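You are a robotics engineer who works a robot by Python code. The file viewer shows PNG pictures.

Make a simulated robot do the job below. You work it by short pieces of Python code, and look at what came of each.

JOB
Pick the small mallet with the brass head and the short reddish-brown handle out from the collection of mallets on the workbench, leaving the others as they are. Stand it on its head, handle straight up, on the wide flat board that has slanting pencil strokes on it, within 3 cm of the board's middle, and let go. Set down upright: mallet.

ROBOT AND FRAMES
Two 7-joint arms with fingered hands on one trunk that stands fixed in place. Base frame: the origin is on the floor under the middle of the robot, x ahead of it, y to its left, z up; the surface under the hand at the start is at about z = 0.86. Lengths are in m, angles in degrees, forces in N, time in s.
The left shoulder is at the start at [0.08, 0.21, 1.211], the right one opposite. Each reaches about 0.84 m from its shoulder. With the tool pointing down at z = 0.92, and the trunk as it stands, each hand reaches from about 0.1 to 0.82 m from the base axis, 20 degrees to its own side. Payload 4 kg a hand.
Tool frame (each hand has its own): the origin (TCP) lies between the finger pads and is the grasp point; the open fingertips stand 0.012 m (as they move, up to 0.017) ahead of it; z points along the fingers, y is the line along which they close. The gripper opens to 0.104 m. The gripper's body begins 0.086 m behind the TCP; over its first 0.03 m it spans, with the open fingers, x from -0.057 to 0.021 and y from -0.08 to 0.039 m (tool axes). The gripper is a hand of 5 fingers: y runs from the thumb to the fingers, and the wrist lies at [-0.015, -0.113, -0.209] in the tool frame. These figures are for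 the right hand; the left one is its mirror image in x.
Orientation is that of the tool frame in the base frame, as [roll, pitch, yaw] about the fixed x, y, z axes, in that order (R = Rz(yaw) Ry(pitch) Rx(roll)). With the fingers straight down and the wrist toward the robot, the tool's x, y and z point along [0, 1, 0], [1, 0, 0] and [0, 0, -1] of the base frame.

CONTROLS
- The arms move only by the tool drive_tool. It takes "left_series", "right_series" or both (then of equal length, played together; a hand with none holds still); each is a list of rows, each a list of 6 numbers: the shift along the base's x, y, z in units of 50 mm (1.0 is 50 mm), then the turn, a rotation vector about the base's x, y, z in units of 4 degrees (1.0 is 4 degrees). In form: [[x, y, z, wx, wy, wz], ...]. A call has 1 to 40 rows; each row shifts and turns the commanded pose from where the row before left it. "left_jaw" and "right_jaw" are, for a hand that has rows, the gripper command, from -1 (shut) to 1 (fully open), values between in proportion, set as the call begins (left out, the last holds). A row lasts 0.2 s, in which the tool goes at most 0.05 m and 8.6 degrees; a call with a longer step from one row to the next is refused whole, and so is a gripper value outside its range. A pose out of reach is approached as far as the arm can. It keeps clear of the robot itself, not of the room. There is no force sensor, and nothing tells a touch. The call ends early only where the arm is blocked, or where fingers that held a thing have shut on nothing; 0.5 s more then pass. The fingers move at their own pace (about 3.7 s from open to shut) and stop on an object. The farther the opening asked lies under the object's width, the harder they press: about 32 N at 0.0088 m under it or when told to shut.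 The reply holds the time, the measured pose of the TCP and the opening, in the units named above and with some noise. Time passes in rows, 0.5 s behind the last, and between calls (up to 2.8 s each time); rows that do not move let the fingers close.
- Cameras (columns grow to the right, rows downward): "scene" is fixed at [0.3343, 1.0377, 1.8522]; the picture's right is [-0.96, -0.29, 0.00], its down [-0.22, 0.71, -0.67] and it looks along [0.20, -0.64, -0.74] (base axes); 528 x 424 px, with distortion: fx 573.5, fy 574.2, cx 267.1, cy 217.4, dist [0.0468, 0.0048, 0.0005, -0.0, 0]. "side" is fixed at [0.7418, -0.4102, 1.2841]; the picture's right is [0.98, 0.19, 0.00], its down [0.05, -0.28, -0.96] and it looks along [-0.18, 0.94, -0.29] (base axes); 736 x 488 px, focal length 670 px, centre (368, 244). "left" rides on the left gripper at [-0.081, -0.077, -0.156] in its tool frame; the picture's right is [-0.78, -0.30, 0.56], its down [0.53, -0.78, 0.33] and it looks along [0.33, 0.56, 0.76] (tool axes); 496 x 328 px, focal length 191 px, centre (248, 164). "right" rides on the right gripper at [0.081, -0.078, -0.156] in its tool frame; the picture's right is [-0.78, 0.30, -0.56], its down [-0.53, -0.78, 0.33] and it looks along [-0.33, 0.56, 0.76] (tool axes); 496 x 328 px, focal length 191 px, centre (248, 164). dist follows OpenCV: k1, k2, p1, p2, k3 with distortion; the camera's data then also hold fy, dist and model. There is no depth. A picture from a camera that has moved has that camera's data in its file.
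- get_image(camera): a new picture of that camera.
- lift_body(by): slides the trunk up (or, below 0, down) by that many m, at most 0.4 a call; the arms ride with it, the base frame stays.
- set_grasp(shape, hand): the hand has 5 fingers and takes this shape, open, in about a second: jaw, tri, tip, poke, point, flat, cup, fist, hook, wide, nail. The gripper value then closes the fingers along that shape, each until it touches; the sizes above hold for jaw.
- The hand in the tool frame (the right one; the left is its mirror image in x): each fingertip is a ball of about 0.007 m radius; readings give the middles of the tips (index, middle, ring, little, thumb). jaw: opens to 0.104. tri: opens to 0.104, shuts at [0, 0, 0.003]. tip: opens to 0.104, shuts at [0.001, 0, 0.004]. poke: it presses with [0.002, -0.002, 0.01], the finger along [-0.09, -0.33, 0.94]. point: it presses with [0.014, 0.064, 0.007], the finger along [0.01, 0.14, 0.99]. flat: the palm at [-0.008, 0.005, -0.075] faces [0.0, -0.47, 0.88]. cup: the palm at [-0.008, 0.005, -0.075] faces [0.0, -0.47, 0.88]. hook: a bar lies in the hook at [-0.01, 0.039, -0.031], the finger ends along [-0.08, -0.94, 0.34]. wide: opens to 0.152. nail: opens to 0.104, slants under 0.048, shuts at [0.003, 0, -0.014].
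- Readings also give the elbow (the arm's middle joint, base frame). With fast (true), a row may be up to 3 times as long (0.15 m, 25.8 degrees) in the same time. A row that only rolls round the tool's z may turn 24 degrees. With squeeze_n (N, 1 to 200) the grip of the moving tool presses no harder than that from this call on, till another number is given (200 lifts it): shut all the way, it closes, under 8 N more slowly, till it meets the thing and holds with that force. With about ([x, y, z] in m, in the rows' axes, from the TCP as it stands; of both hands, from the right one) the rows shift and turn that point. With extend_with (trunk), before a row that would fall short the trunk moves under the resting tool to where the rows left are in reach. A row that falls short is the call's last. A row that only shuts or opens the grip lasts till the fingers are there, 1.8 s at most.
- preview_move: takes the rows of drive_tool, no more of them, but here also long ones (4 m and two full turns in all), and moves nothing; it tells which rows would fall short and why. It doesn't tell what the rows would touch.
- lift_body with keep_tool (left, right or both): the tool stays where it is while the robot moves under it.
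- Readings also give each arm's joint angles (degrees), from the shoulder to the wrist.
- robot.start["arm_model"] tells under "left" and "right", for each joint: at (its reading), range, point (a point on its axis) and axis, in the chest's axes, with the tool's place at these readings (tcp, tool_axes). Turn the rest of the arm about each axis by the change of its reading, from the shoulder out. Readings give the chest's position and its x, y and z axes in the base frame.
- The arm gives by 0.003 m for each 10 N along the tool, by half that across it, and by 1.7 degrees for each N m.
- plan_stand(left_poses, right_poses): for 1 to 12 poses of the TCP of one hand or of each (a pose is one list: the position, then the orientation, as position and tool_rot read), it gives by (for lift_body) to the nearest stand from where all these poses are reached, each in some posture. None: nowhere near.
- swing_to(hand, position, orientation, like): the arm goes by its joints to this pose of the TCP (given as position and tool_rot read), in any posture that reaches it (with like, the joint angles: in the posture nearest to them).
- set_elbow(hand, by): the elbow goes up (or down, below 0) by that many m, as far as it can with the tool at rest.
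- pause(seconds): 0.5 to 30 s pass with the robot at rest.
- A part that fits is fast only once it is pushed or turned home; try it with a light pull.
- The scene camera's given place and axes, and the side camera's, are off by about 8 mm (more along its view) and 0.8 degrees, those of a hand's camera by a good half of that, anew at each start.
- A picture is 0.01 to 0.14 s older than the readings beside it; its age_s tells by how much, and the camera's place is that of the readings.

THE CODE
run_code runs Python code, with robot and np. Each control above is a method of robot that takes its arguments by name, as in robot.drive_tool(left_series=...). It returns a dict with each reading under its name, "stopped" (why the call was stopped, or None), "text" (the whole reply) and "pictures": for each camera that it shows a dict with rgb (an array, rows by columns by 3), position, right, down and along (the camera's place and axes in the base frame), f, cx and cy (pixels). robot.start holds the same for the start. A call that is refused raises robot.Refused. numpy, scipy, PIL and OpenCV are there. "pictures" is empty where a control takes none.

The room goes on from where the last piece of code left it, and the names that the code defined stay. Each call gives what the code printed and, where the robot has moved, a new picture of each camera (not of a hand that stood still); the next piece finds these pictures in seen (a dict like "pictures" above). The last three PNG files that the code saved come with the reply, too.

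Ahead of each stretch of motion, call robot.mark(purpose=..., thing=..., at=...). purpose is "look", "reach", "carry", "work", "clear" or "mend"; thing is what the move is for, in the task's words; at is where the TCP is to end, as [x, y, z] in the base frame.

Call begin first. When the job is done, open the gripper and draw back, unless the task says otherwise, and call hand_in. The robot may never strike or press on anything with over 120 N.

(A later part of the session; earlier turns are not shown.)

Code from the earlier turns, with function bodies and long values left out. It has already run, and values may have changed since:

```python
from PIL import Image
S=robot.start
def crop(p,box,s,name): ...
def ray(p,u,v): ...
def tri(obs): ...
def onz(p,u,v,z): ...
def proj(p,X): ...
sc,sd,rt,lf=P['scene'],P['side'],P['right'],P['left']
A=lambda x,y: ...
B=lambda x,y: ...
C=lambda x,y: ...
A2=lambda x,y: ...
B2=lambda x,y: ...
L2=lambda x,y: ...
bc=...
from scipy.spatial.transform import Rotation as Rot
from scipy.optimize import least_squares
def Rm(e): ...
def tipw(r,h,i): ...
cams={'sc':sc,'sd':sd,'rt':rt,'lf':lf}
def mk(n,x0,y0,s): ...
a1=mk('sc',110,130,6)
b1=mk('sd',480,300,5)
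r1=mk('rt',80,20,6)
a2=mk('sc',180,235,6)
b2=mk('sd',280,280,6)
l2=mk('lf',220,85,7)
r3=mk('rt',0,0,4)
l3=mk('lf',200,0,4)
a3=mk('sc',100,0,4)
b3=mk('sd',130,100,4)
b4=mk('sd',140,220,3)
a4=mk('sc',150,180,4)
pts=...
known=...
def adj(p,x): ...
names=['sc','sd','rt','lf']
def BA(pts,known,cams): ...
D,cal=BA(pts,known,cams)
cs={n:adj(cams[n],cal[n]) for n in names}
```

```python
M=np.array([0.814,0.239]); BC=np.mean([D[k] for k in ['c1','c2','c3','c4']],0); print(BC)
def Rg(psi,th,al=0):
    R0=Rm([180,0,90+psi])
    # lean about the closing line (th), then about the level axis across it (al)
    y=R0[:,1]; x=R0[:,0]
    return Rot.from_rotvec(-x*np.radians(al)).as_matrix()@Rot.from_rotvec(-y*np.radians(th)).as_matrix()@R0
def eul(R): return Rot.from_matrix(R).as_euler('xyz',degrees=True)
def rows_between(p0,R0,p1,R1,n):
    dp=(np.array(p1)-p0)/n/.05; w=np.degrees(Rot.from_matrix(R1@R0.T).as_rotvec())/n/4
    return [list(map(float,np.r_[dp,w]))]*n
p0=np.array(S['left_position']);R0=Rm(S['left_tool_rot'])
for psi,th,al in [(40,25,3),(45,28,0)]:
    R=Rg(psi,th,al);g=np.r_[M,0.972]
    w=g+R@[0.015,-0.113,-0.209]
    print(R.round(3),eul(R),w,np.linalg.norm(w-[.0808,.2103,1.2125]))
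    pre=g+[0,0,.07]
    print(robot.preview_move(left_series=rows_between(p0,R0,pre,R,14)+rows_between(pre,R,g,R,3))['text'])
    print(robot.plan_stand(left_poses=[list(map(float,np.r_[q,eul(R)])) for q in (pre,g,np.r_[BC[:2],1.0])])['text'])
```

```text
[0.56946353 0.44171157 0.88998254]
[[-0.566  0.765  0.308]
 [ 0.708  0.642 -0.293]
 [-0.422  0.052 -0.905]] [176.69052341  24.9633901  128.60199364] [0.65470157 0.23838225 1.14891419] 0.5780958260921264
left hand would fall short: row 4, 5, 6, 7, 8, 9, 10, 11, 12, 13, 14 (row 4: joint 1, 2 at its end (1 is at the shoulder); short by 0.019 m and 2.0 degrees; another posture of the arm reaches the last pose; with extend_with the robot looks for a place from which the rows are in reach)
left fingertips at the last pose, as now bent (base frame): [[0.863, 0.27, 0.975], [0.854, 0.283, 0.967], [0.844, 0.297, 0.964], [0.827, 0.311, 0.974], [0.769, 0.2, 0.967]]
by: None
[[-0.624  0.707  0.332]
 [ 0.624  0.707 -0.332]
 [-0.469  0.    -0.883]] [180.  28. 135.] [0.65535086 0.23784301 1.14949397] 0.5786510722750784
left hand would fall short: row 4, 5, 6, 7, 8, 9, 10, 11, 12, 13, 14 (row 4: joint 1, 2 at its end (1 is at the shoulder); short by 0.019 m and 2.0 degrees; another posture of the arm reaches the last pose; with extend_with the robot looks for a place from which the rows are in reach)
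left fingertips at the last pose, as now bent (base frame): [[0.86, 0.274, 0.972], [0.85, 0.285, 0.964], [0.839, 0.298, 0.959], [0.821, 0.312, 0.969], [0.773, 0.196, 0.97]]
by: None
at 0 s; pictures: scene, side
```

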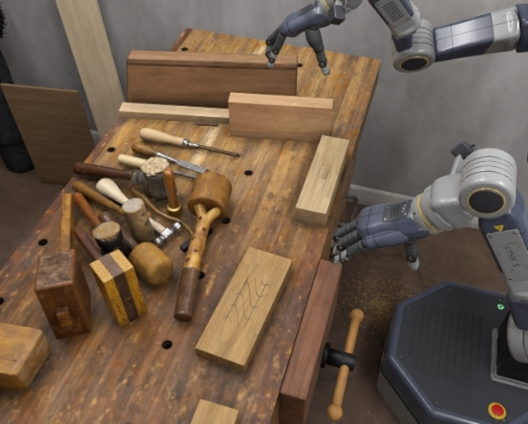

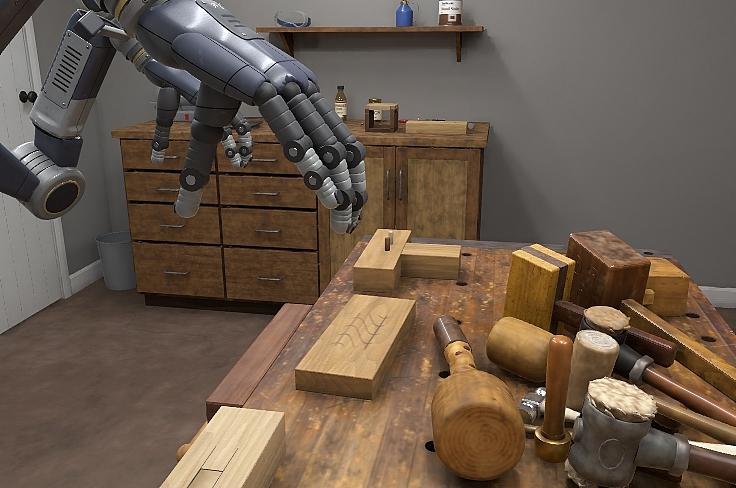

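```python
am=S['arm_model']['left']
CP=np.array(S['chest position']);CA=np.array(S['chest axes']).T
def fk(q):
    R=np.eye(3);t=np.zeros(3);pts_=[]
    for i in range(7):
        p=np.array(am['point'][i]);a=np.array(am['axis'][i]);a=a/np.linalg.norm(a)
        pts_.append(CP+CA@(R@p+t))
        Ri=Rot.from_rotvec(a*np.radians(q[i]-am['at'][i])).as_matrix()
        t=t+R@(p-Ri@p);R=R@Ri
    return CP+CA@(R@am['tcp']+t),CA@R@np.array(am['tool_axes']).T,np.array(pts_)
q0=np.array(am['at']);print(fk(q0))
lo,hi=np.array(am['range']).T
def ik(p,R,qs,w=1e-5):
    def f(q):
        a,b,_=fk(q);return np.r_[a-p,0.2*Rot.from_matrix(b@R.T).as_rotvec(),w*(q-qs)]
    o=least_squares(f,np.clip(qs,lo+1.1,hi-1.1),bounds=(lo+1,hi-1));return o.x,np.linalg.norm(o.fun[:6])
RG=Rg(42,26,2)
pre=np.r_[M+[-.012,0.005],1.06]
rng=np.random.default_rng(0);sol=[]
for i in range(60):
    q,e=ik(pre,RG,rng.uniform(lo,hi))
    if e<1e-3: sol.append(q)
sol.sort(key=lambda q:np.abs(q-q0).max())
for q in sol:
    path=[fk(q0+(q-q0)*s) for s in np.linspace(0,1,21)]
    T=np.array([a[0] for a in path]);d=(pre-p0)/np.linalg.norm(pre-p0)
    dev=np.linalg.norm((T-p0)-np.outer((T-p0)@d,d),axis=1).max()
    print(q.round(0),'elbow',path[-1][2][3].round(2),'dev',dev.round(2),'zmin',T[:,2].min().round(3),'len',np.linalg.norm(np.diff(T,axis=0),axis=1).sum().round(2))
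```

```text
(array([0.34158186, 0.44219496, 1.12468464]), array([[ 1.03360000e-04,  1.00000770e+00,  8.00280000e-04],
       [ 1.00000226e+00, -9.48800000e-05, -2.00640000e-04],
       [-1.99760000e-04,  7.99840000e-04, -1.00000992e+00]]), array([[0.08091102, 0.21029756, 1.28218256],
       [0.08084304, 0.21028554, 1.21218216],
       [0.08187364, 0.29282804, 1.17624736],
       [0.072674  , 0.47887192, 1.07727104],
       [0.11957106, 0.45869666, 1.16099144],
       [0.22798614, 0.45715202, 1.33383512],
       [0.27015248, 0.45715444, 1.27803344]]))
[ -2.  77.  18.  33. -22. -63.  42.] elbow [0.37 0.2  1.12] dev 0.5 zmin 0.67 len 1.36
[ -2.  77.  19.  33. -23. -63.  42.] elbow [0.37 0.19 1.12] dev 0.5 zmin 0.669 len 1.36
[ -3.  77.  22.  33. -25. -62.  41.] elbow [0.37 0.19 1.13] dev 0.5 zmin 0.666 len 1.36
[ -5.  78.  30.  33. -31. -61.  39.] elbow [0.37 0.18 1.13] dev 0.51 zmin 0.658 len 1.37
[ -5.  78.  31.  33. -33. -61.  39.] elbow [0.37 0.17 1.13] dev 0.51 zmin 0.656 len 1.37
[-10.  82.  50.  33. -48. -57.  34.] elbow [0.37 0.15 1.16] dev 0.52 zmin 0.634 len 1.4
[-13.  88.  72.  33. -68. -52.  29.] elbow [0.37 0.13 1.19] dev 0.54 zmin 0.609 len 1.46
[-13.  90.  83.  33. -77. -49.  28.] elbow [0.37 0.12 1.21] dev 0.56 zmin 0.599 len 1.5
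[-13.  91.  85.  33. -80. -48.  28.] elbow [0.37 0.12 1.22] dev 0.56 zmin 0.596 len 1.52
[-13.  92.  87.  33. -81. -48.  28.] elbow [0.37 0.12 1.22] dev 0.56 zmin 0.594 len 1.52
[ -13.   93.   90.   33.   95.   47. -152.] elbow [0.37 0.12 1.23] dev 0.41 zmin 0.685 len 1.1
[-13.  93.  92.  33. -87. -46.  28.] elbow [0.37 0.12 1.23] dev 0.57 zmin 0.589 len 1.55
[ -12.   98.  109.   33.   76.   41. -152.] elbow [0.37 0.13 1.26] dev 0.45 zmin 0.646 len 1.22
[-13.  94.  95.  33. -90. -45.  28.] elbow [0.37 0.12 1.24] dev 0.57 zmin 0.585 len 1.57
[-13.  95.  97.  33. -91. -45.  28.] elbow [0.37 0.12 1.24] dev 0.58 zmin 0.584 len 1.57
[ 10.  77. -23.  33.  11. -64.  55.] elbow [0.36 0.27 1.13] dev 0.49 zmin 0.719 len 1.36
[ 10.  77. -24.  33.  12. -64.  55.] elbow [0.36 0.27 1.13] dev 0.49 zmin 0.72 len 1.36
[  -7.   80.   40.   33.  140.   60. -144.] elbow [0.37 0.16 1.14] dev 0.32 zmin 0.77 len 0.91
[-13.  96. 100.  33. -95. -44.  28.] elbow [0.37 0.12 1.25] dev 0.58 zmin 0.581 len 1.59
[  -6.  107.  146.   33.   32.   33. -141.] elbow [0.36 0.17 1.31] dev 0.56 zmin 0.562 len 1.55
[  -3.   77.   21.   33.  156.   62. -139.] elbow [0.37 0.19 1.13] dev 0.29 zmin 0.795 len 0.88
[  -2.   77.   17.   33.  159.   63. -137.] elbow [0.37 0.2  1.12] dev 0.28 zmin 0.801 len 0.87
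[  -0.   76.   12.   33.  163.   63. -136.] elbow [0.37 0.21 1.12] dev 0.27 zmin 0.809 len 0.87
[  -0.   76.   12.   33.  163.   63. -136.] elbow [0.37 0.21 1.12] dev 0.27 zmin 0.809 len 0.87
[ 14.  79. -39.  33.  23. -63.  60.] elbow [0.36 0.29 1.14] dev 0.49 zmin 0.74 len 1.38
[ 14.  80. -42.  33.  26. -62.  61.] elbow [0.36 0.3  1.15] dev 0.49 zmin 0.744 len 1.38
[ -12.  100.  116.   33. -111.  -39.   29.] elbow [0.36 0.13 1.27] dev 0.61 zmin 0.568 len 1.69
[ 19.  87. -69.  33.  49. -57.  68.] elbow [0.36 0.32 1.19] dev 0.51 zmin 0.779 len 1.45
[  17.   83.  -55.   33. -143.   60. -116.] elbow [0.36 0.31 1.16] dev 0.45 zmin 0.662 len 1.72
[  -6.  107.  146.   33. -148.  -33.   39.] elbow [0.36 0.17 1.31] dev 0.66 zmin 0.56 len 1.91
[  20.   89.  -79.   33. -122.   55. -110.] elbow [0.36 0.33 1.21] dev 0.46 zmin 0.65 len 1.83
[ 20.  93. -92.  33.  69. -51.  72.] elbow [0.36 0.33 1.23] dev 0.56 zmin 0.807 len 1.53
[  12.   78.  -31.   33. -163.   63. -123.] elbow [0.36 0.28 1.13] dev 0.44 zmin 0.686 len 1.61
[  20.   94.  -96.   33. -107.   50. -107.] elbow [0.36 0.33 1.24] dev 0.47 zmin 0.646 len 1.89
[  20.   95.  -97.   33. -106.   50. -107.] elbow [0.36 0.33 1.24] dev 0.47 zmin 0.646 len 1.89
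[  20.   96. -102.   33. -102.   49. -107.] elbow [0.35 0.33 1.25] dev 0.48 zmin 0.646 len 1.9
[  18.  100. -117.   33.   94.  -44.   74.] elbow [0.35 0.32 1.28] dev 0.64 zmin 0.834 len 1.66
[  18.  101. -118.   33.  -86.   44. -106.] elbow [0.35 0.32 1.28] dev 0.5 zmin 0.647 len 1.93
[  15.  105. -136.   33.  113.  -39.   72.] elbow [0.35 0.3  1.3 ] dev 0.7 zmin 0.85 len 1.77
[  15.  105. -137.   33.  114.  -39.   71.] elbow [0.35 0.3  1.3 ] dev 0.7 zmin 0.851 len 1.78
[  13.  106. -142.   33.  120.  -37.   70.] elbow [0.35 0.29 1.31] dev 0.72 zmin 0.855 len 1.81
[  13.  106. -144.   33.  -58.   37. -110.] elbow [0.35 0.29 1.31] dev 0.58 zmin 0.659 len 1.96
at 0 s; pictures: none, as the robot has not moved
```

```python
pre=[0.775,0.248,1.12]
q,e=ik(np.array(pre),RG,np.array([8,80,-15,45,8,-75,52.]));print(q.round(1),e)
robot.mark(purpose='reach',thing='small mallet with the brass head',at=pre)
try:
    r=robot.swing_to(hand='left',position=pre,orientation=[float(a) for a in eul(RG)],like=[float(a) for a in q])
    print(r['text'])
except robot.Refused as ex: print('refused',ex)
```

```text
[  9.7  78.1 -15.9  43.4   6.5 -75.4  51.6] 3.925525804856429e-08
refused it found no way there; nothing moved
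at 0 s; pictures: scene, side
```

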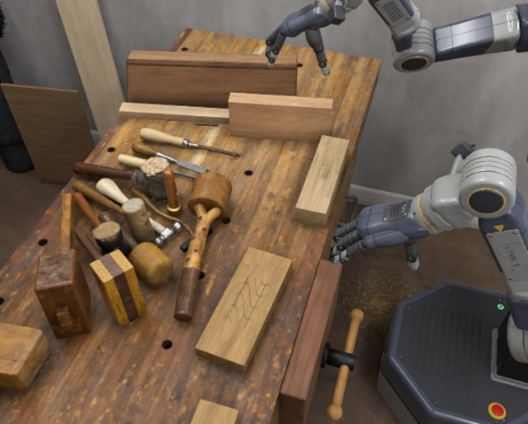

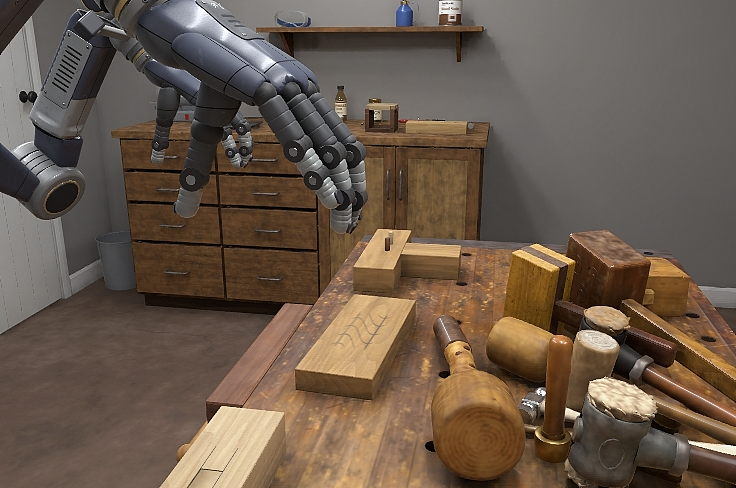

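```python
import time
qg=q.copy()
def optpath(qa,qb,N=16,zmin=1.07):
    Q=np.linspace(qa,qb,N+1)
    Q[:,3]+=60*np.sin(np.linspace(0,np.pi,N+1));Q[:,5]+=30*np.sin(np.linspace(0,np.pi,N+1))
    def f(x):
        Q=np.vstack([qa,x.reshape(-1,7),qb]);F=[fk(a) for a in Q]
        T=np.array([a[0] for a in F]);Rs=Rot.from_matrix([a[1] for a in F]);E=np.array([a[2][3] for a in F])
        return np.r_[np.diff(T,axis=0).ravel()*1.0,(Rs[1:]*Rs[:-1].inv()).as_rotvec().ravel()*.15,np.radians(np.diff(Q,axis=0)).ravel()*.08,
          5*np.minimum(T[:,2]-zmin,0),5*np.minimum(E[:,1]-.2,0)]
    o=least_squares(f,np.clip(Q[1:-1],lo+4.1,hi-4.1).ravel(),bounds=(np.tile(lo+4,N-1),np.tile(hi-4,N-1)),max_nfev=30,x_scale=30)
    return np.vstack([qa,o.x.reshape(-1,7),qb])
t=time.time();Q=optpath(q0,qg);print(time.time()-t)
for a in Q:
    F=fk(a);print(a.round(0),F[0].round(3),eul(F[1]).round(0),F[2][3].round(2),F[2][5].round(2))
def rows_from(poses):
    return [list(map(float,np.r_[(b[0]-a[0])/.05,np.degrees(Rot.from_matrix(b[1]@a[1].T).as_rotvec())/4])) for a,b in zip(poses[:-1],poses[1:])]
poses=[(p0,R0)]+[fk(a)[:2] for a in Q[1:]]
pv=robot.preview_move(left_series=rows_from(poses));print(pv)
```

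```text
6.016686916351318
[ -91.  -66.  146.  110.   77. -111.    0.] [0.342 0.442 1.125] [180.   0.  90.] [0.07 0.48 1.08] [0.23 0.46 1.33]
[-85. -60. 140. 118.  75. -99.   4.] [0.359 0.426 1.11 ] [171.   2.  93.] [0.04 0.46 1.05] [0.21 0.44 1.3 ]
[-78. -52. 133. 124.  70. -87.   6.] [0.375 0.41  1.097] [162.   5.  96.] [0.02 0.43 1.02] [0.2  0.42 1.26]
[-71. -43. 123. 130.  63. -75.   7.] [0.391 0.393 1.086] [153.   8.  98.] [0.   0.39 0.99] [0.19 0.4  1.22]
[-64. -33. 111. 133.  55. -64.   7.] [0.407 0.376 1.078] [146.  12. 100.] [-0.01  0.34  0.96] [0.19 0.38 1.18]
[-54. -23.  96. 135.  46. -56.   6.] [0.424 0.359 1.072] [140.  17. 102.] [-0.    0.29  0.93] [0.2  0.35 1.15]
[-43. -12.  80. 134.  37. -51.   5.] [0.444 0.343 1.07 ] [136.  21. 103.] [0.02 0.24 0.92] [0.21 0.33 1.13]
[-30.  -4.  62. 132.  29. -49.   6.] [0.469 0.33  1.07 ] [134.  24. 104.] [0.05 0.21 0.91] [0.24 0.31 1.12]
[-16.   2.  44. 128.  22. -48.   9.] [0.496 0.318 1.07 ] [134.  27. 104.] [0.07 0.2  0.91] [0.26 0.3  1.12]
[ -3.  11.  28. 123.  16. -54.  13.] [0.532 0.311 1.073] [137.  30. 105.] [0.12 0.2  0.91] [0.3  0.3  1.13]
[  0.  21.  21. 116.  11. -61.  17.] [0.569 0.303 1.078] [142.  31. 107.] [0.17 0.2  0.93] [0.34 0.3  1.15]
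[  4.  30.  15. 108.   6. -66.  22.] [0.606 0.294 1.084] [148.  32. 110.] [0.21 0.21 0.94] [0.39 0.3  1.18]
[  7.  39.   8.  99.   3. -71.  28.] [0.643 0.286 1.091] [154.  32. 113.] [0.25 0.23 0.97] [0.43 0.29 1.2 ]
[  9.  48.   2.  88.   1. -74.  34.] [0.678 0.277 1.098] [161.  32. 117.] [0.29 0.24 1.  ] [0.48 0.28 1.23]
[ 11.  57.  -4.  75.   2. -77.  40.] [0.713 0.268 1.105] [167.  30. 122.] [0.32 0.26 1.03] [0.52 0.27 1.25]
[ 11.  67. -10.  61.   3. -77.  46.] [0.745 0.258 1.113] [173.  28. 126.] [0.34 0.26 1.08] [0.57 0.26 1.28]
[ 10.  78. -16.  43.   7. -75.  52.] [0.775 0.248 1.12 ] [178.  26. 131.] [0.37 0.26 1.13] [0.62 0.25 1.3 ]
{'stopped': None, 'text': 'every row is in reach\nleft fingertips at the last pose, as now bent (base frame): [[0.822, 0.281, 1.123], [0.813, 0.293, 1.114], [0.803, 0.306, 1.111], [0.786, 0.32, 1.121], [0.732, 0.207, 1.117]]', 'every row is in reach': '', 'left fingertips at the last pose, as now bent (base frame)': [[0.822, 0.281, 1.123], [0.813, 0.293, 1.114], [0.803, 0.306, 1.111], [0.786, 0.32, 1.121], [0.732, 0.207, 1.117]], 'pictures': {}}
at 0 s; pictures: scene, side
```

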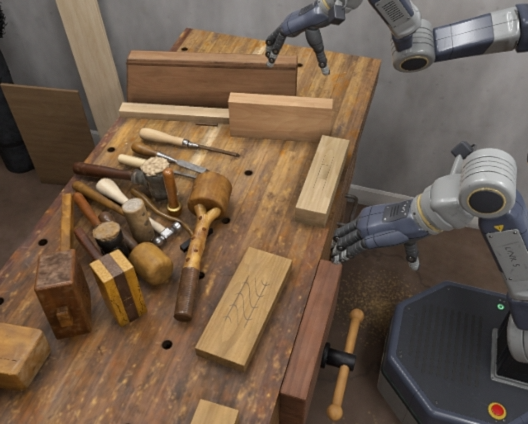

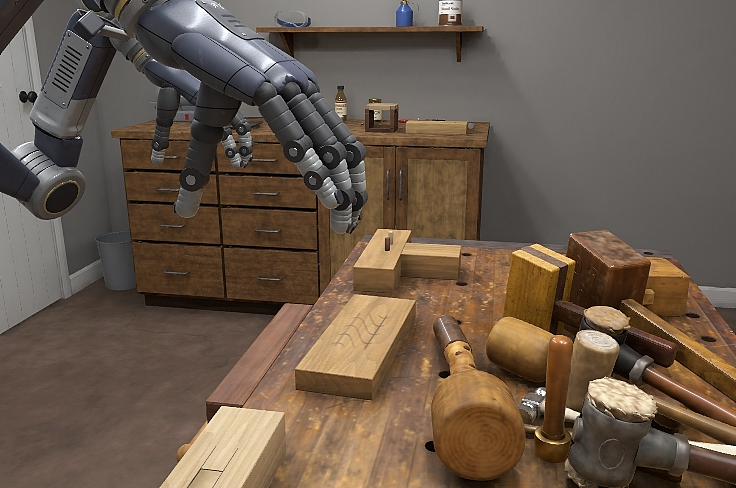

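```python
from scipy.interpolate import CubicSpline
from scipy.spatial.transform import Slerp
GP=np.array([0.0015,0,0.005])   # pinch point in the tool frame
G=np.r_[M,0.974]-RG@GP; print('G',G)
pre=G+[-.008,.002,.075]
qg,e=ik(pre,RG,np.array([8,78,-15,40,8,-70,52.]));print(qg.round(1),e)
Q=optpath(q0,qg,zmin=1.06)
cs_=CubicSpline(np.linspace(0,1,len(Q)),Q)
ss=np.interp(np.linspace(0,1,23),[0,.045,.5,.91,.955,1],[0,.022,.5,.95,.985,1])
poses=[(p0,R0)]+[fk(cs_(s))[:2] for s in ss[1:-1]]+[(pre,RG)]
rows1=rows_from(poses);a=np.array(rows1)
print((np.linalg.norm(a[:,:3],axis=1)*50).round(0),(np.linalg.norm(a[:,3:],axis=1)*4).round(1))
print(np.array([p[0] for p in poses]).round(3))
PL=np.r_[BC[:2],0.974+0.0285]-RG@GP
rest=[(pre,RG),(G,RG),(G+[0,0,.13],RG),(PL+[0,0,.10],RG),(PL,RG),(PL+[0,0,.10],RG)]
print(robot.preview_move(left_series=rows1+rows_from(rest))['text'])
```

```text
G [0.81330187 0.23950666 0.97914839]
[  7.5  76.7 -16.7  31.8   5.4 -62.8  53.2] 6.981549170752775e-07
[10. 22. 22. 21. 21. 20. 20. 21. 22. 23. 24. 31. 32. 33. 32. 32. 31. 31.
 29. 28. 19.  8.] [3.9 7.7 7.6 7.3 7.  6.6 6.  5.  3.9 2.8 2.1 3.  3.5 4.  4.2 4.4 4.5 4.6
 4.6 4.5 3.1 1.3]
[[0.342 0.443 1.123]
 [0.348 0.436 1.119]
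 [0.362 0.424 1.107]
 [0.376 0.411 1.096]
 [0.389 0.398 1.086]
 [0.402 0.385 1.077]
 [0.416 0.371 1.07 ]
 [0.43  0.358 1.064]
 [0.447 0.346 1.061]
 [0.466 0.334 1.059]
 [0.487 0.324 1.06 ]
 [0.509 0.315 1.06 ]
 [0.539 0.308 1.06 ]
 [0.571 0.303 1.06 ]
 [0.603 0.295 1.06 ]
 [0.635 0.288 1.06 ]
 [0.666 0.281 1.06 ]
 [0.696 0.273 1.06 ]
 [0.726 0.266 1.06 ]
 [0.754 0.258 1.06 ]
 [0.781 0.25  1.059]
 [0.798 0.244 1.056]
 [0.805 0.242 1.054]]
every row is in reach
left fingertips at the last pose, as now bent (base frame): [[0.616, 0.475, 1.11], [0.607, 0.487, 1.102], [0.597, 0.501, 1.098], [0.579, 0.515, 1.109], [0.525, 0.401, 1.104]]
at 0 s; pictures: scene, side
```

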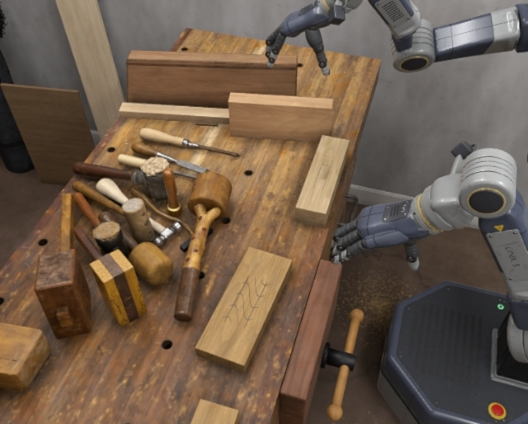

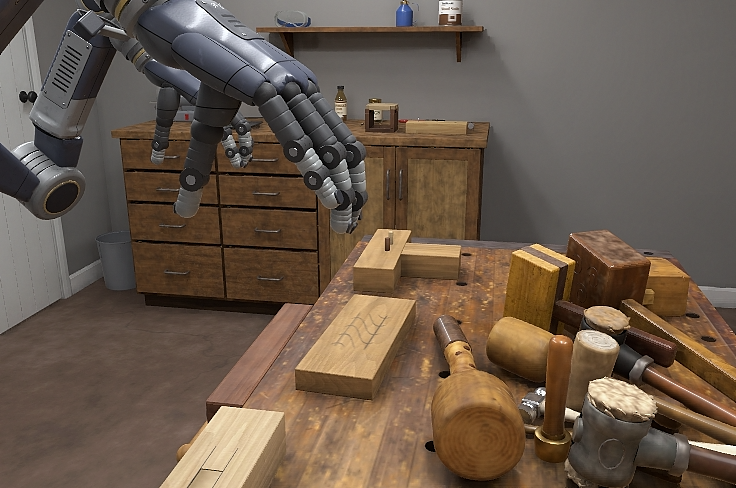

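```python
robot.mark(purpose='reach',thing='small mallet with the brass head',at=[float(x) for x in pre])
r=robot.drive_tool(left_series=rows1,left_jaw=0.1);print(r['text'])
```

```text
time_s: 4.9
left_position: [0.8063, 0.241, 1.0536]
left_tool_rot: [177.5, 25.8, 131.0]
left_grip_width: 0.0577
left_shape: jaw
left_fingertips: [[-0.006, 0.036, 0.004], [0.0108, 0.0359, 0.0037], [0.027, 0.0361, -0.0005], [0.0425, 0.0377, -0.0119], [0.0, -0.036, 0.0036]]
left_joint angles: [-9.3, 81.1, 47.8, 33.2, -47.0, -57.4, 34.8]
left_elbow: [0.3665, 0.1457, 1.1506]
right_position: [0.5862, 0.0326, 1.1674]
right_tool_rot: [-179.9, 0.1, 90.1]
right_grip_width: 0.1038
right_shape: jaw
right_fingertips: [[0.0068, 0.0578, 0.0029], [-0.0115, 0.0587, 0.0042], [-0.0278, 0.0593, 0.0001], [-0.0434, 0.0573, -0.0188], [-0.0003, -0.0592, 0.0018]]
right_joint angles: [-14.1, 81.0, -28.3, 66.9, 12.3, -110.6, 35.8]
right_elbow: [0.3682, -0.1485, 1.1442]
left joints allow a turn about the tool's z of: [70.0, -20.0]
trunk travel left (down, up): [-0.586, 0.254]
chest position: [0.0041, 0.0002, 1.2119]
chest axes: [[1.0, 0.0, -0.0038], [0.0, 1.0, -0.0005], [0.0038, 0.0005, 1.0]]
at 5 s; pictures: scene, left, side
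```

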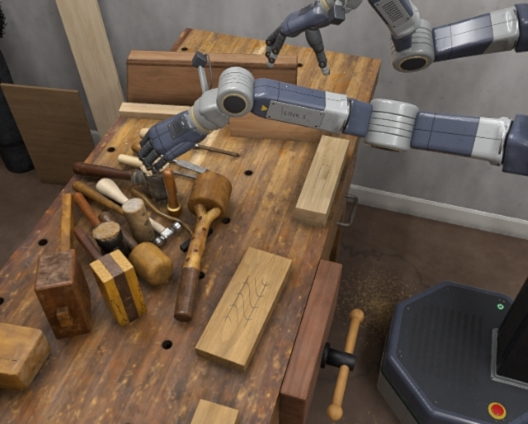

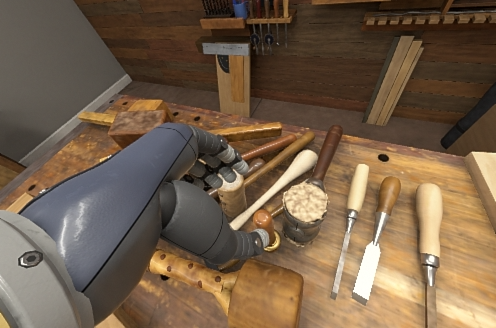

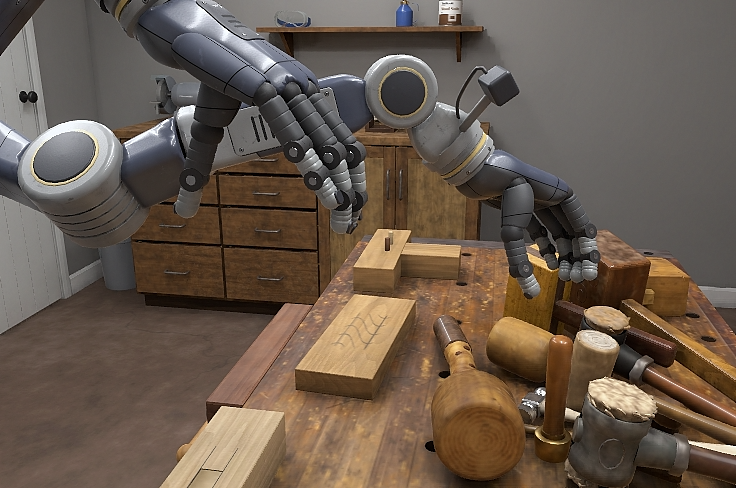

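```python
from PIL import ImageDraw
def ov(p,c,box,s,name,Xs):
    q=adj(p,c);im=Image.fromarray(p['rgb']).crop(box);im=im.resize((im.width*s,im.height*s),Image.BICUBIC);d=ImageDraw.Draw(im)
    for X,rad in Xs:
        u=(proj(q,X)-box[:2])*s;rr=rad*q['f']/((np.array(X)-q['position'])@q['along'])*s
        d.ellipse([u[0]-rr,u[1]-rr,u[0]+rr,u[1]+rr],outline=(0,255,0));d.ellipse([u[0]-2,u[1]-2,u[0]+2,u[1]+2],fill=(255,0,0))
    im.save(name)
Xs=[(D['dome'],.0122),(D['headtop'],.019),(D['raw'],.003),(D['h5'],.003)]+[(tipw(r,'left',i),.007) for i in range(5)]
seen1=dict(seen);r1_=r
ov(seen['left'],cal['lf'],(190,140,400,280),6,'a.png',Xs)
ov(seen['side'],cal['sd'],(490,230,670,470),5,'b.png',Xs)
pr=robot.get_image(camera='right')['pictures']['right']
ov(pr,cal['rt'],(90,0,230,130),7,'c.png',Xs)
```

```text
at 5 s; pictures: a.png, b.png, c.png
```

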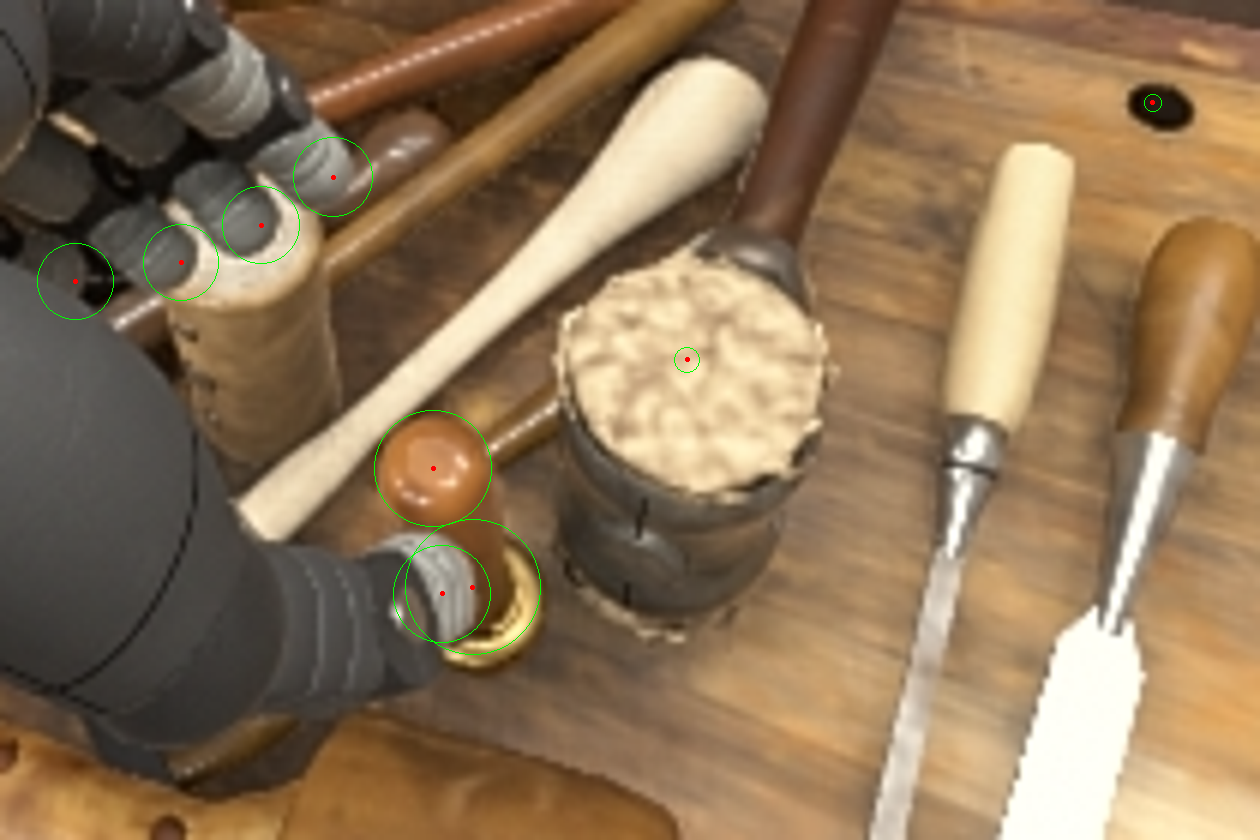

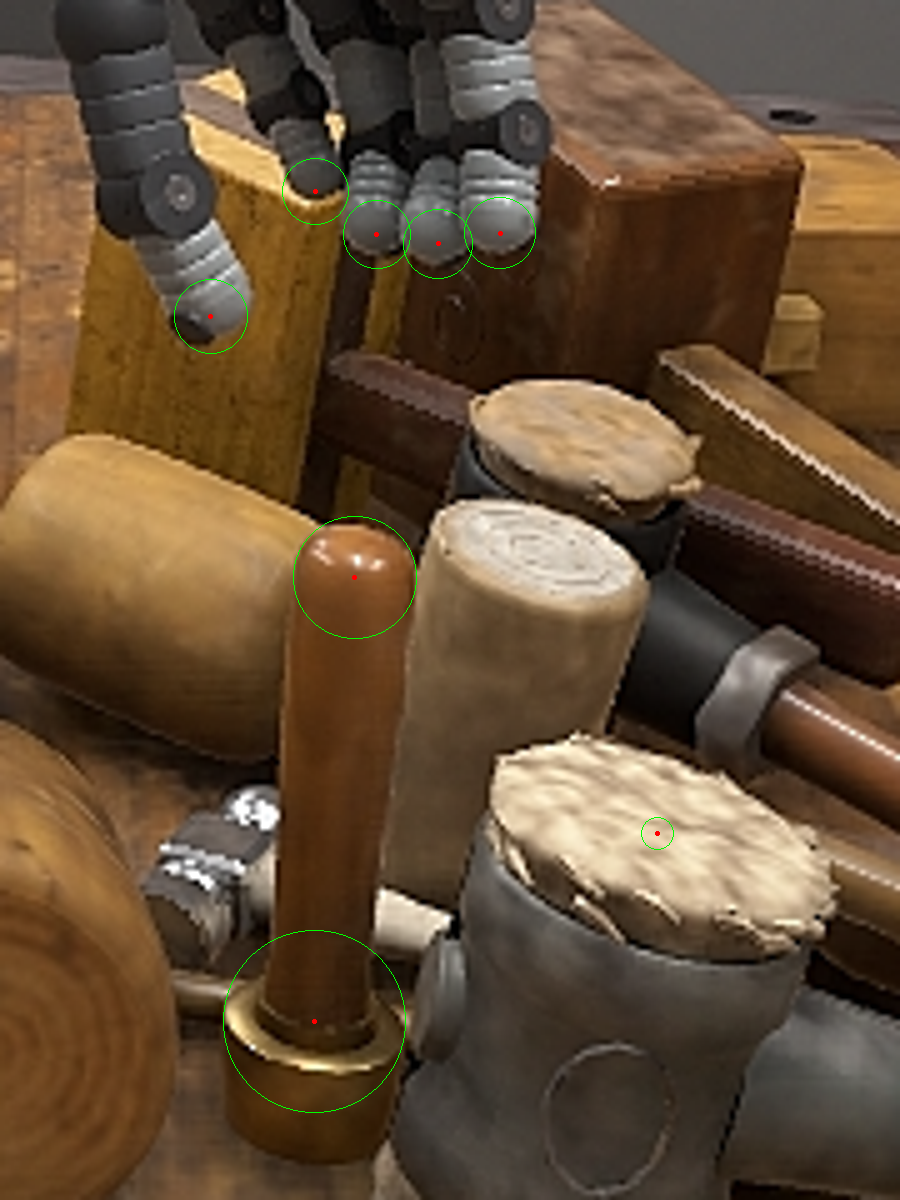

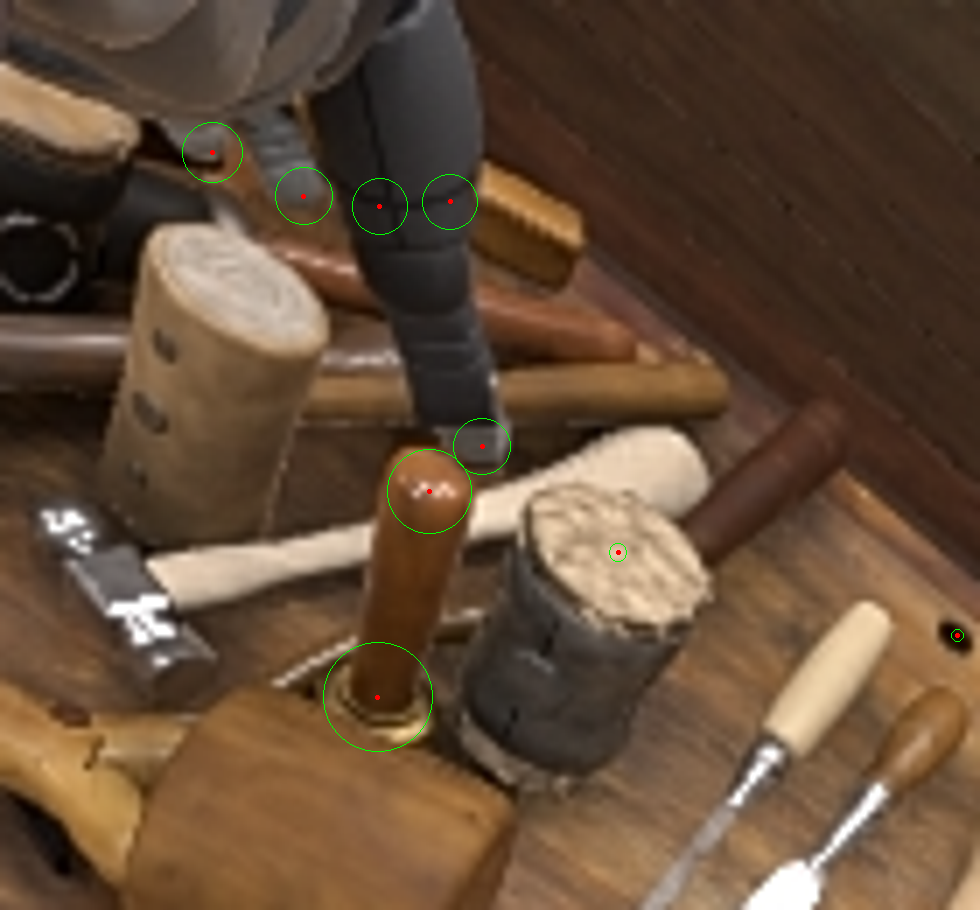

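```python
GP=np.array([0.0018,0,0.004])
G=np.r_[0.814,0.2388,0.969]-RG@GP
pc=np.array(r['left_position']);Rc=Rm(r['left_tool_rot'])
sxy=[0,.3,.7,.95,1,1,1];sz=[0,.13,.36,.6,.8,.94,1]
poses=[(np.r_[pc[:2]+(G-pc)[:2]*a,pc[2]+(G-pc)[2]*b],RG) for a,b in zip(sxy,sz)]
robot.mark(purpose='reach',thing='small mallet with the brass head',at=[float(x) for x in G])
r=robot.drive_tool(left_series=rows_from(poses));print(G,r['stopped'],r['left_position'],r['left_tool_rot'])
if r['stopped'] is None and np.linalg.norm(np.array(r['left_position'])-G)<.0025:
    r=robot.drive_tool(left_series=[[0]*6],left_jaw=-1,squeeze_n=20);print(r['text'])
```

```text
[0.81379552 0.23879843 0.97338157] None [0.8133, 0.2388, 0.9758] [177.5, 25.8, 131.0]
time_s: 9.8
left_position: [0.8132, 0.2383, 0.975]
left_tool_rot: [177.4, 25.8, 130.9]
left_grip_width: 0.0097
left_shape: jaw
left_fingertips: [[-0.0063, 0.0136, 0.0043], [0.0104, 0.0115, 0.005], [0.0279, 0.0053, -0.0004], [0.0411, 0.0073, -0.0125], [-0.0004, -0.0178, 0.0042]]
left_joint angles: [-7.7, 74.6, 47.2, 28.0, -45.8, -48.0, 38.2]
left_elbow: [0.3584, 0.1575, 1.1179]
right_position: [0.5862, 0.0326, 1.1675]
right_tool_rot: [-179.9, 0.1, 90.1]
right_grip_width: 0.1038
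right_shape: jaw
right_fingertips: [[0.0068, 0.0578, 0.0029], [-0.0115, 0.0587, 0.0042], [-0.0278, 0.0593, 0.0001], [-0.0434, 0.0573, -0.0188], [-0.0003, -0.0592, 0.0018]]
right_joint angles: [-14.1, 81.0, -28.3, 66.8, 12.3, -110.6, 35.8]
right_elbow: [0.3682, -0.1485, 1.1442]
left joints allow a turn about the tool's z of: [60.0, -20.0]
trunk travel left (down, up): [-0.586, 0.254]
chest position: [0.004, 0.0002, 1.2119]
chest axes: [[1.0, 0.0, -0.0036], [0.0, 1.0, -0.0006], [0.0036, 0.0006, 1.0]]
at 10 s; pictures: scene, left, side
```

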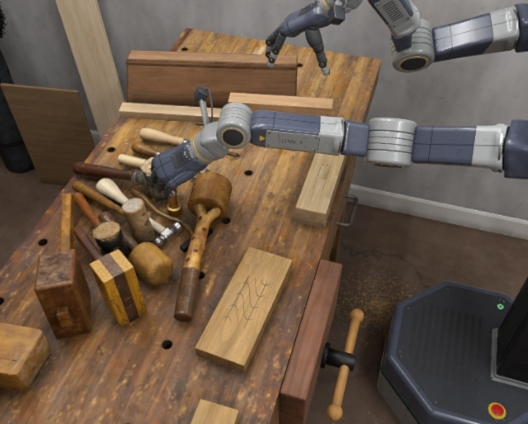

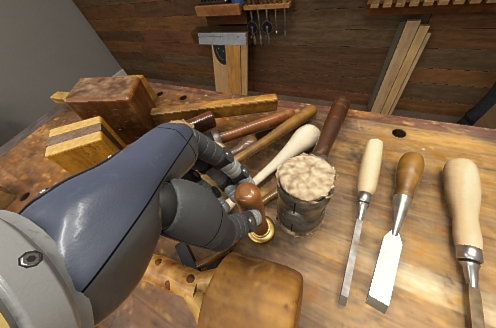

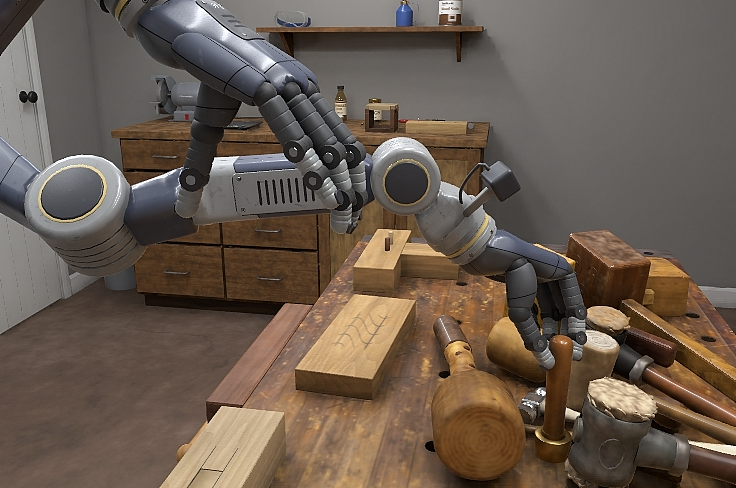

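```python
Xs=[(D['dome'],.0122),(D['headtop'],.019),(D['raw'],.003),(D['h5'],.003)]+[(tipw(r,'left',i),.007) for i in range(5)]
seen2=dict(seen);r2_=r
for i in range(5): print(tipw(r,'left',i).round(4), np.linalg.norm(tipw(r,'left',i)[:2]-M).round(4))
ov(seen['left'],cal['lf'],(190,140,310,260),8,'a.png',Xs)
ov(seen['side'],cal['sd'],(500,290,630,470),6,'b.png',Xs)
g=robot.get_image(camera='right');pr=g['pictures']['right'];print(g['text'])
ov(pr,cal['rt'],(110,30,190,120),10,'c.png',Xs)
```

```text
[0.8284 0.2418 0.9744] 0.0147
[0.8172 0.2516 0.9664] 0.013
[0.8006 0.261  0.9634] 0.0257
[0.7904 0.2749 0.9687] 0.043
[0.8016 0.2249 0.9707] 0.0188
taken
at 10 s; pictures: a.png, b.png, c.png
```

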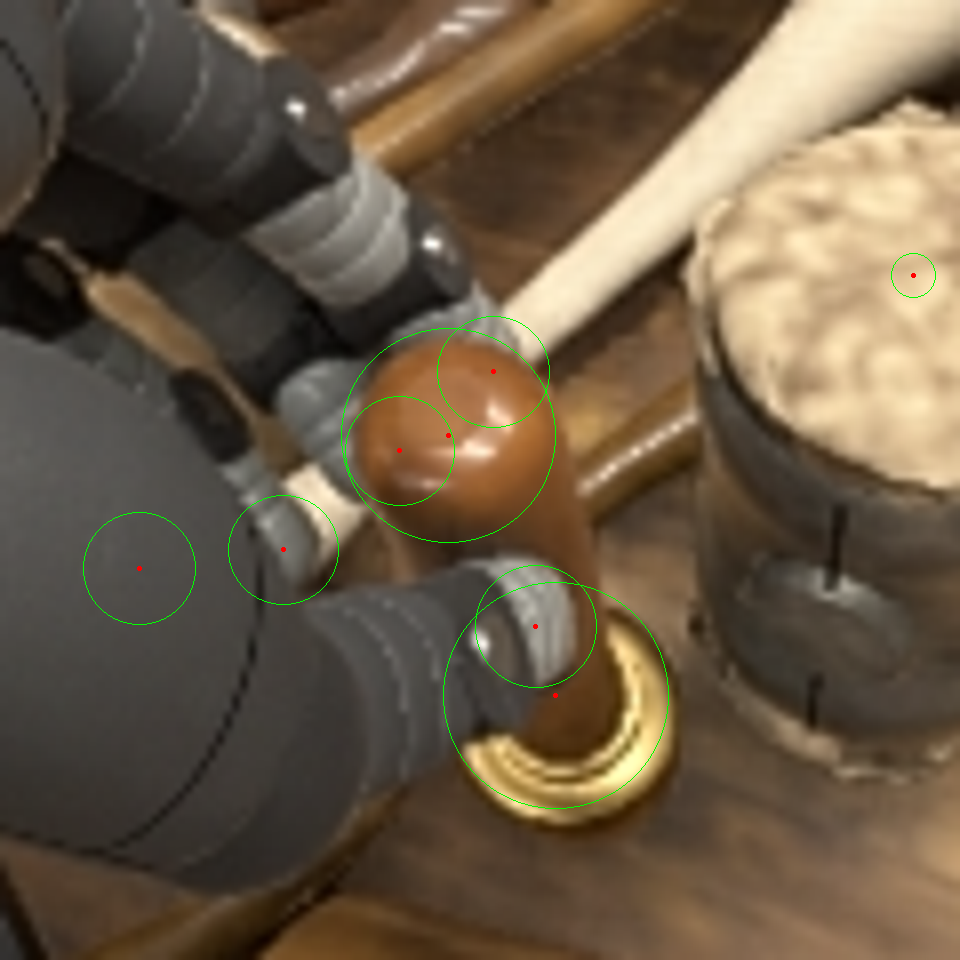

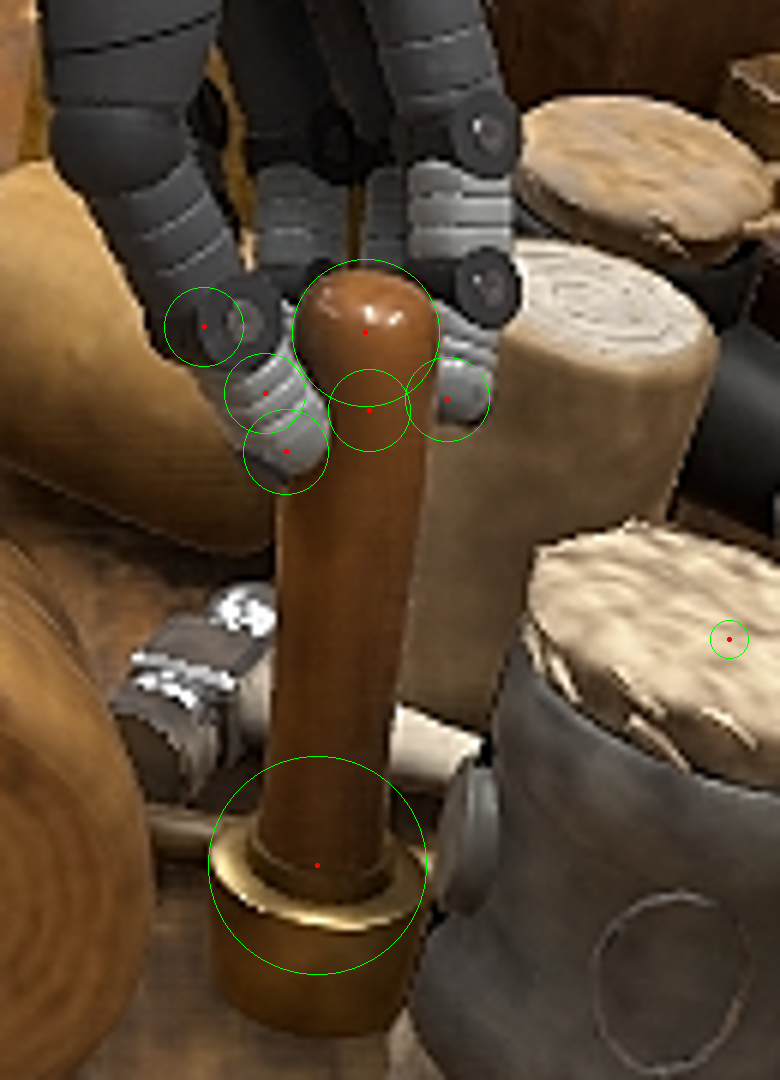

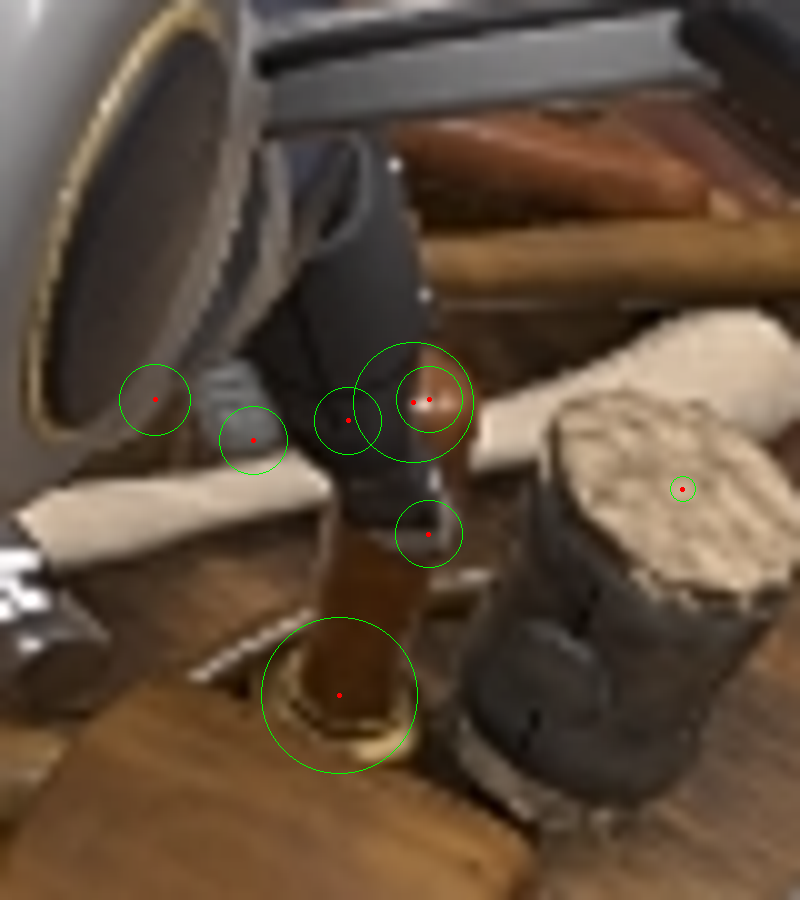

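```python
pg=np.array(r['left_position']);Rgm=Rm(r['left_tool_rot'])
dz=[.004,.008,.014,.02,.024,.024,.02,.012]
robot.mark(purpose='carry',thing='small mallet with the brass head',at=[float(x) for x in pg+[0,0,sum(dz)]])
r=robot.drive_tool(left_series=[[0,0,d/.05,0,0,0] for d in dz]);print(r['text'])
```

```text
time_s: 11.9
left_position: [0.8128, 0.2394, 1.1024]
left_tool_rot: [177.6, 25.7, 131.0]
left_grip_width: 0.0093
left_shape: jaw
left_fingertips: [[-0.0057, 0.0153, 0.0051], [0.0118, 0.01, 0.0035], [0.0279, 0.0053, -0.0004], [0.0411, 0.0073, -0.0125], [-0.0002, -0.0167, 0.0033]]
left_joint angles: [-7.3, 87.4, 45.6, 27.5, -48.4, -60.3, 37.5]
left_elbow: [0.3779, 0.1579, 1.184]
right_position: [0.5865, 0.0327, 1.1673]
right_tool_rot: [-179.9, 0.1, 90.1]
right_grip_width: 0.1038
right_shape: jaw
right_fingertips: [[0.0068, 0.0578, 0.0029], [-0.0115, 0.0587, 0.0042], [-0.0278, 0.0593, 0.0001], [-0.0434, 0.0573, -0.0188], [-0.0003, -0.0592, 0.0018]]
right_joint angles: [-14.1, 81.0, -28.3, 66.9, 12.3, -110.6, 35.8]
right_elbow: [0.3682, -0.1485, 1.1442]
left joints allow a turn about the tool's z of: [70.0, -10.0]
trunk travel left (down, up): [-0.586, 0.254]
chest position: [0.0046, 0.0003, 1.2121]
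chest axes: [[1.0, 0.0, -0.0042], [0.0, 1.0, -0.0006], [0.0042, 0.0006, 1.0]]
at 12 s; pictures: scene, left, side
```

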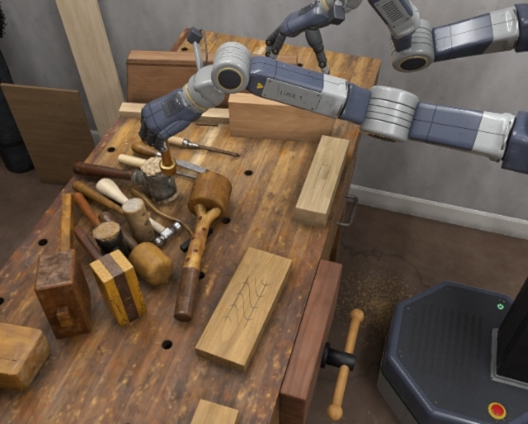

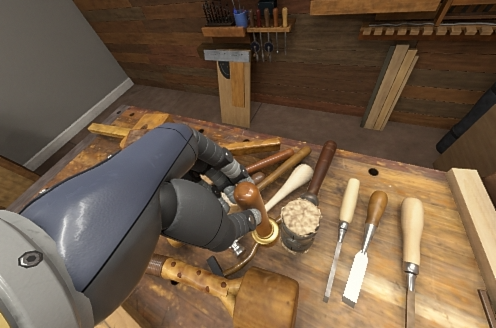

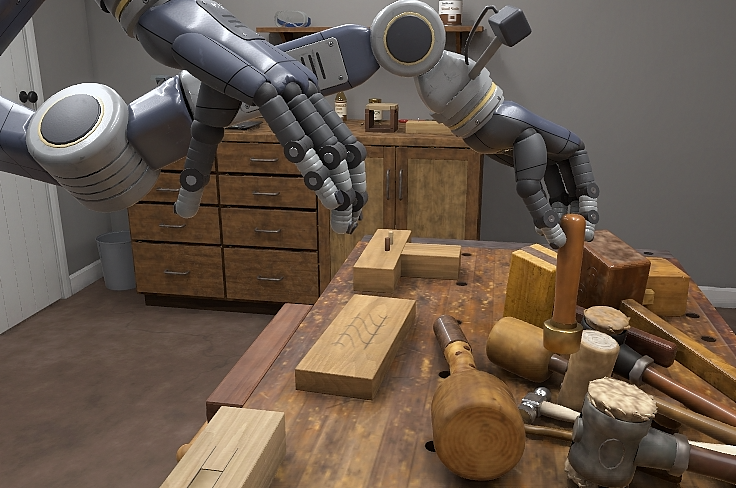

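```python
def carried(X,r): return np.array(r['left_position'])+Rm(r['left_tool_rot'])@Rgm.T@(X-pg)
Xs=[(carried(D['dome'],r),.0122),(carried(D['headtop'],r),.019)]+[(tipw(r,'left',i),.007) for i in (0,1,4)]
seen3=dict(seen);r3_=r
ov(seen['left'],cal['lf'],(190,140,310,260),8,'a.png',Xs)
ov(seen['side'],cal['sd'],(500,190,630,370),6,'b.png',Xs)
g=robot.get_image(camera='right');pr=g['pictures']['right']
ov(pr,cal['rt'],(120,0,200,100),10,'c.png',Xs)
```

```text
at 12 s; pictures: a.png, b.png, c.png
```

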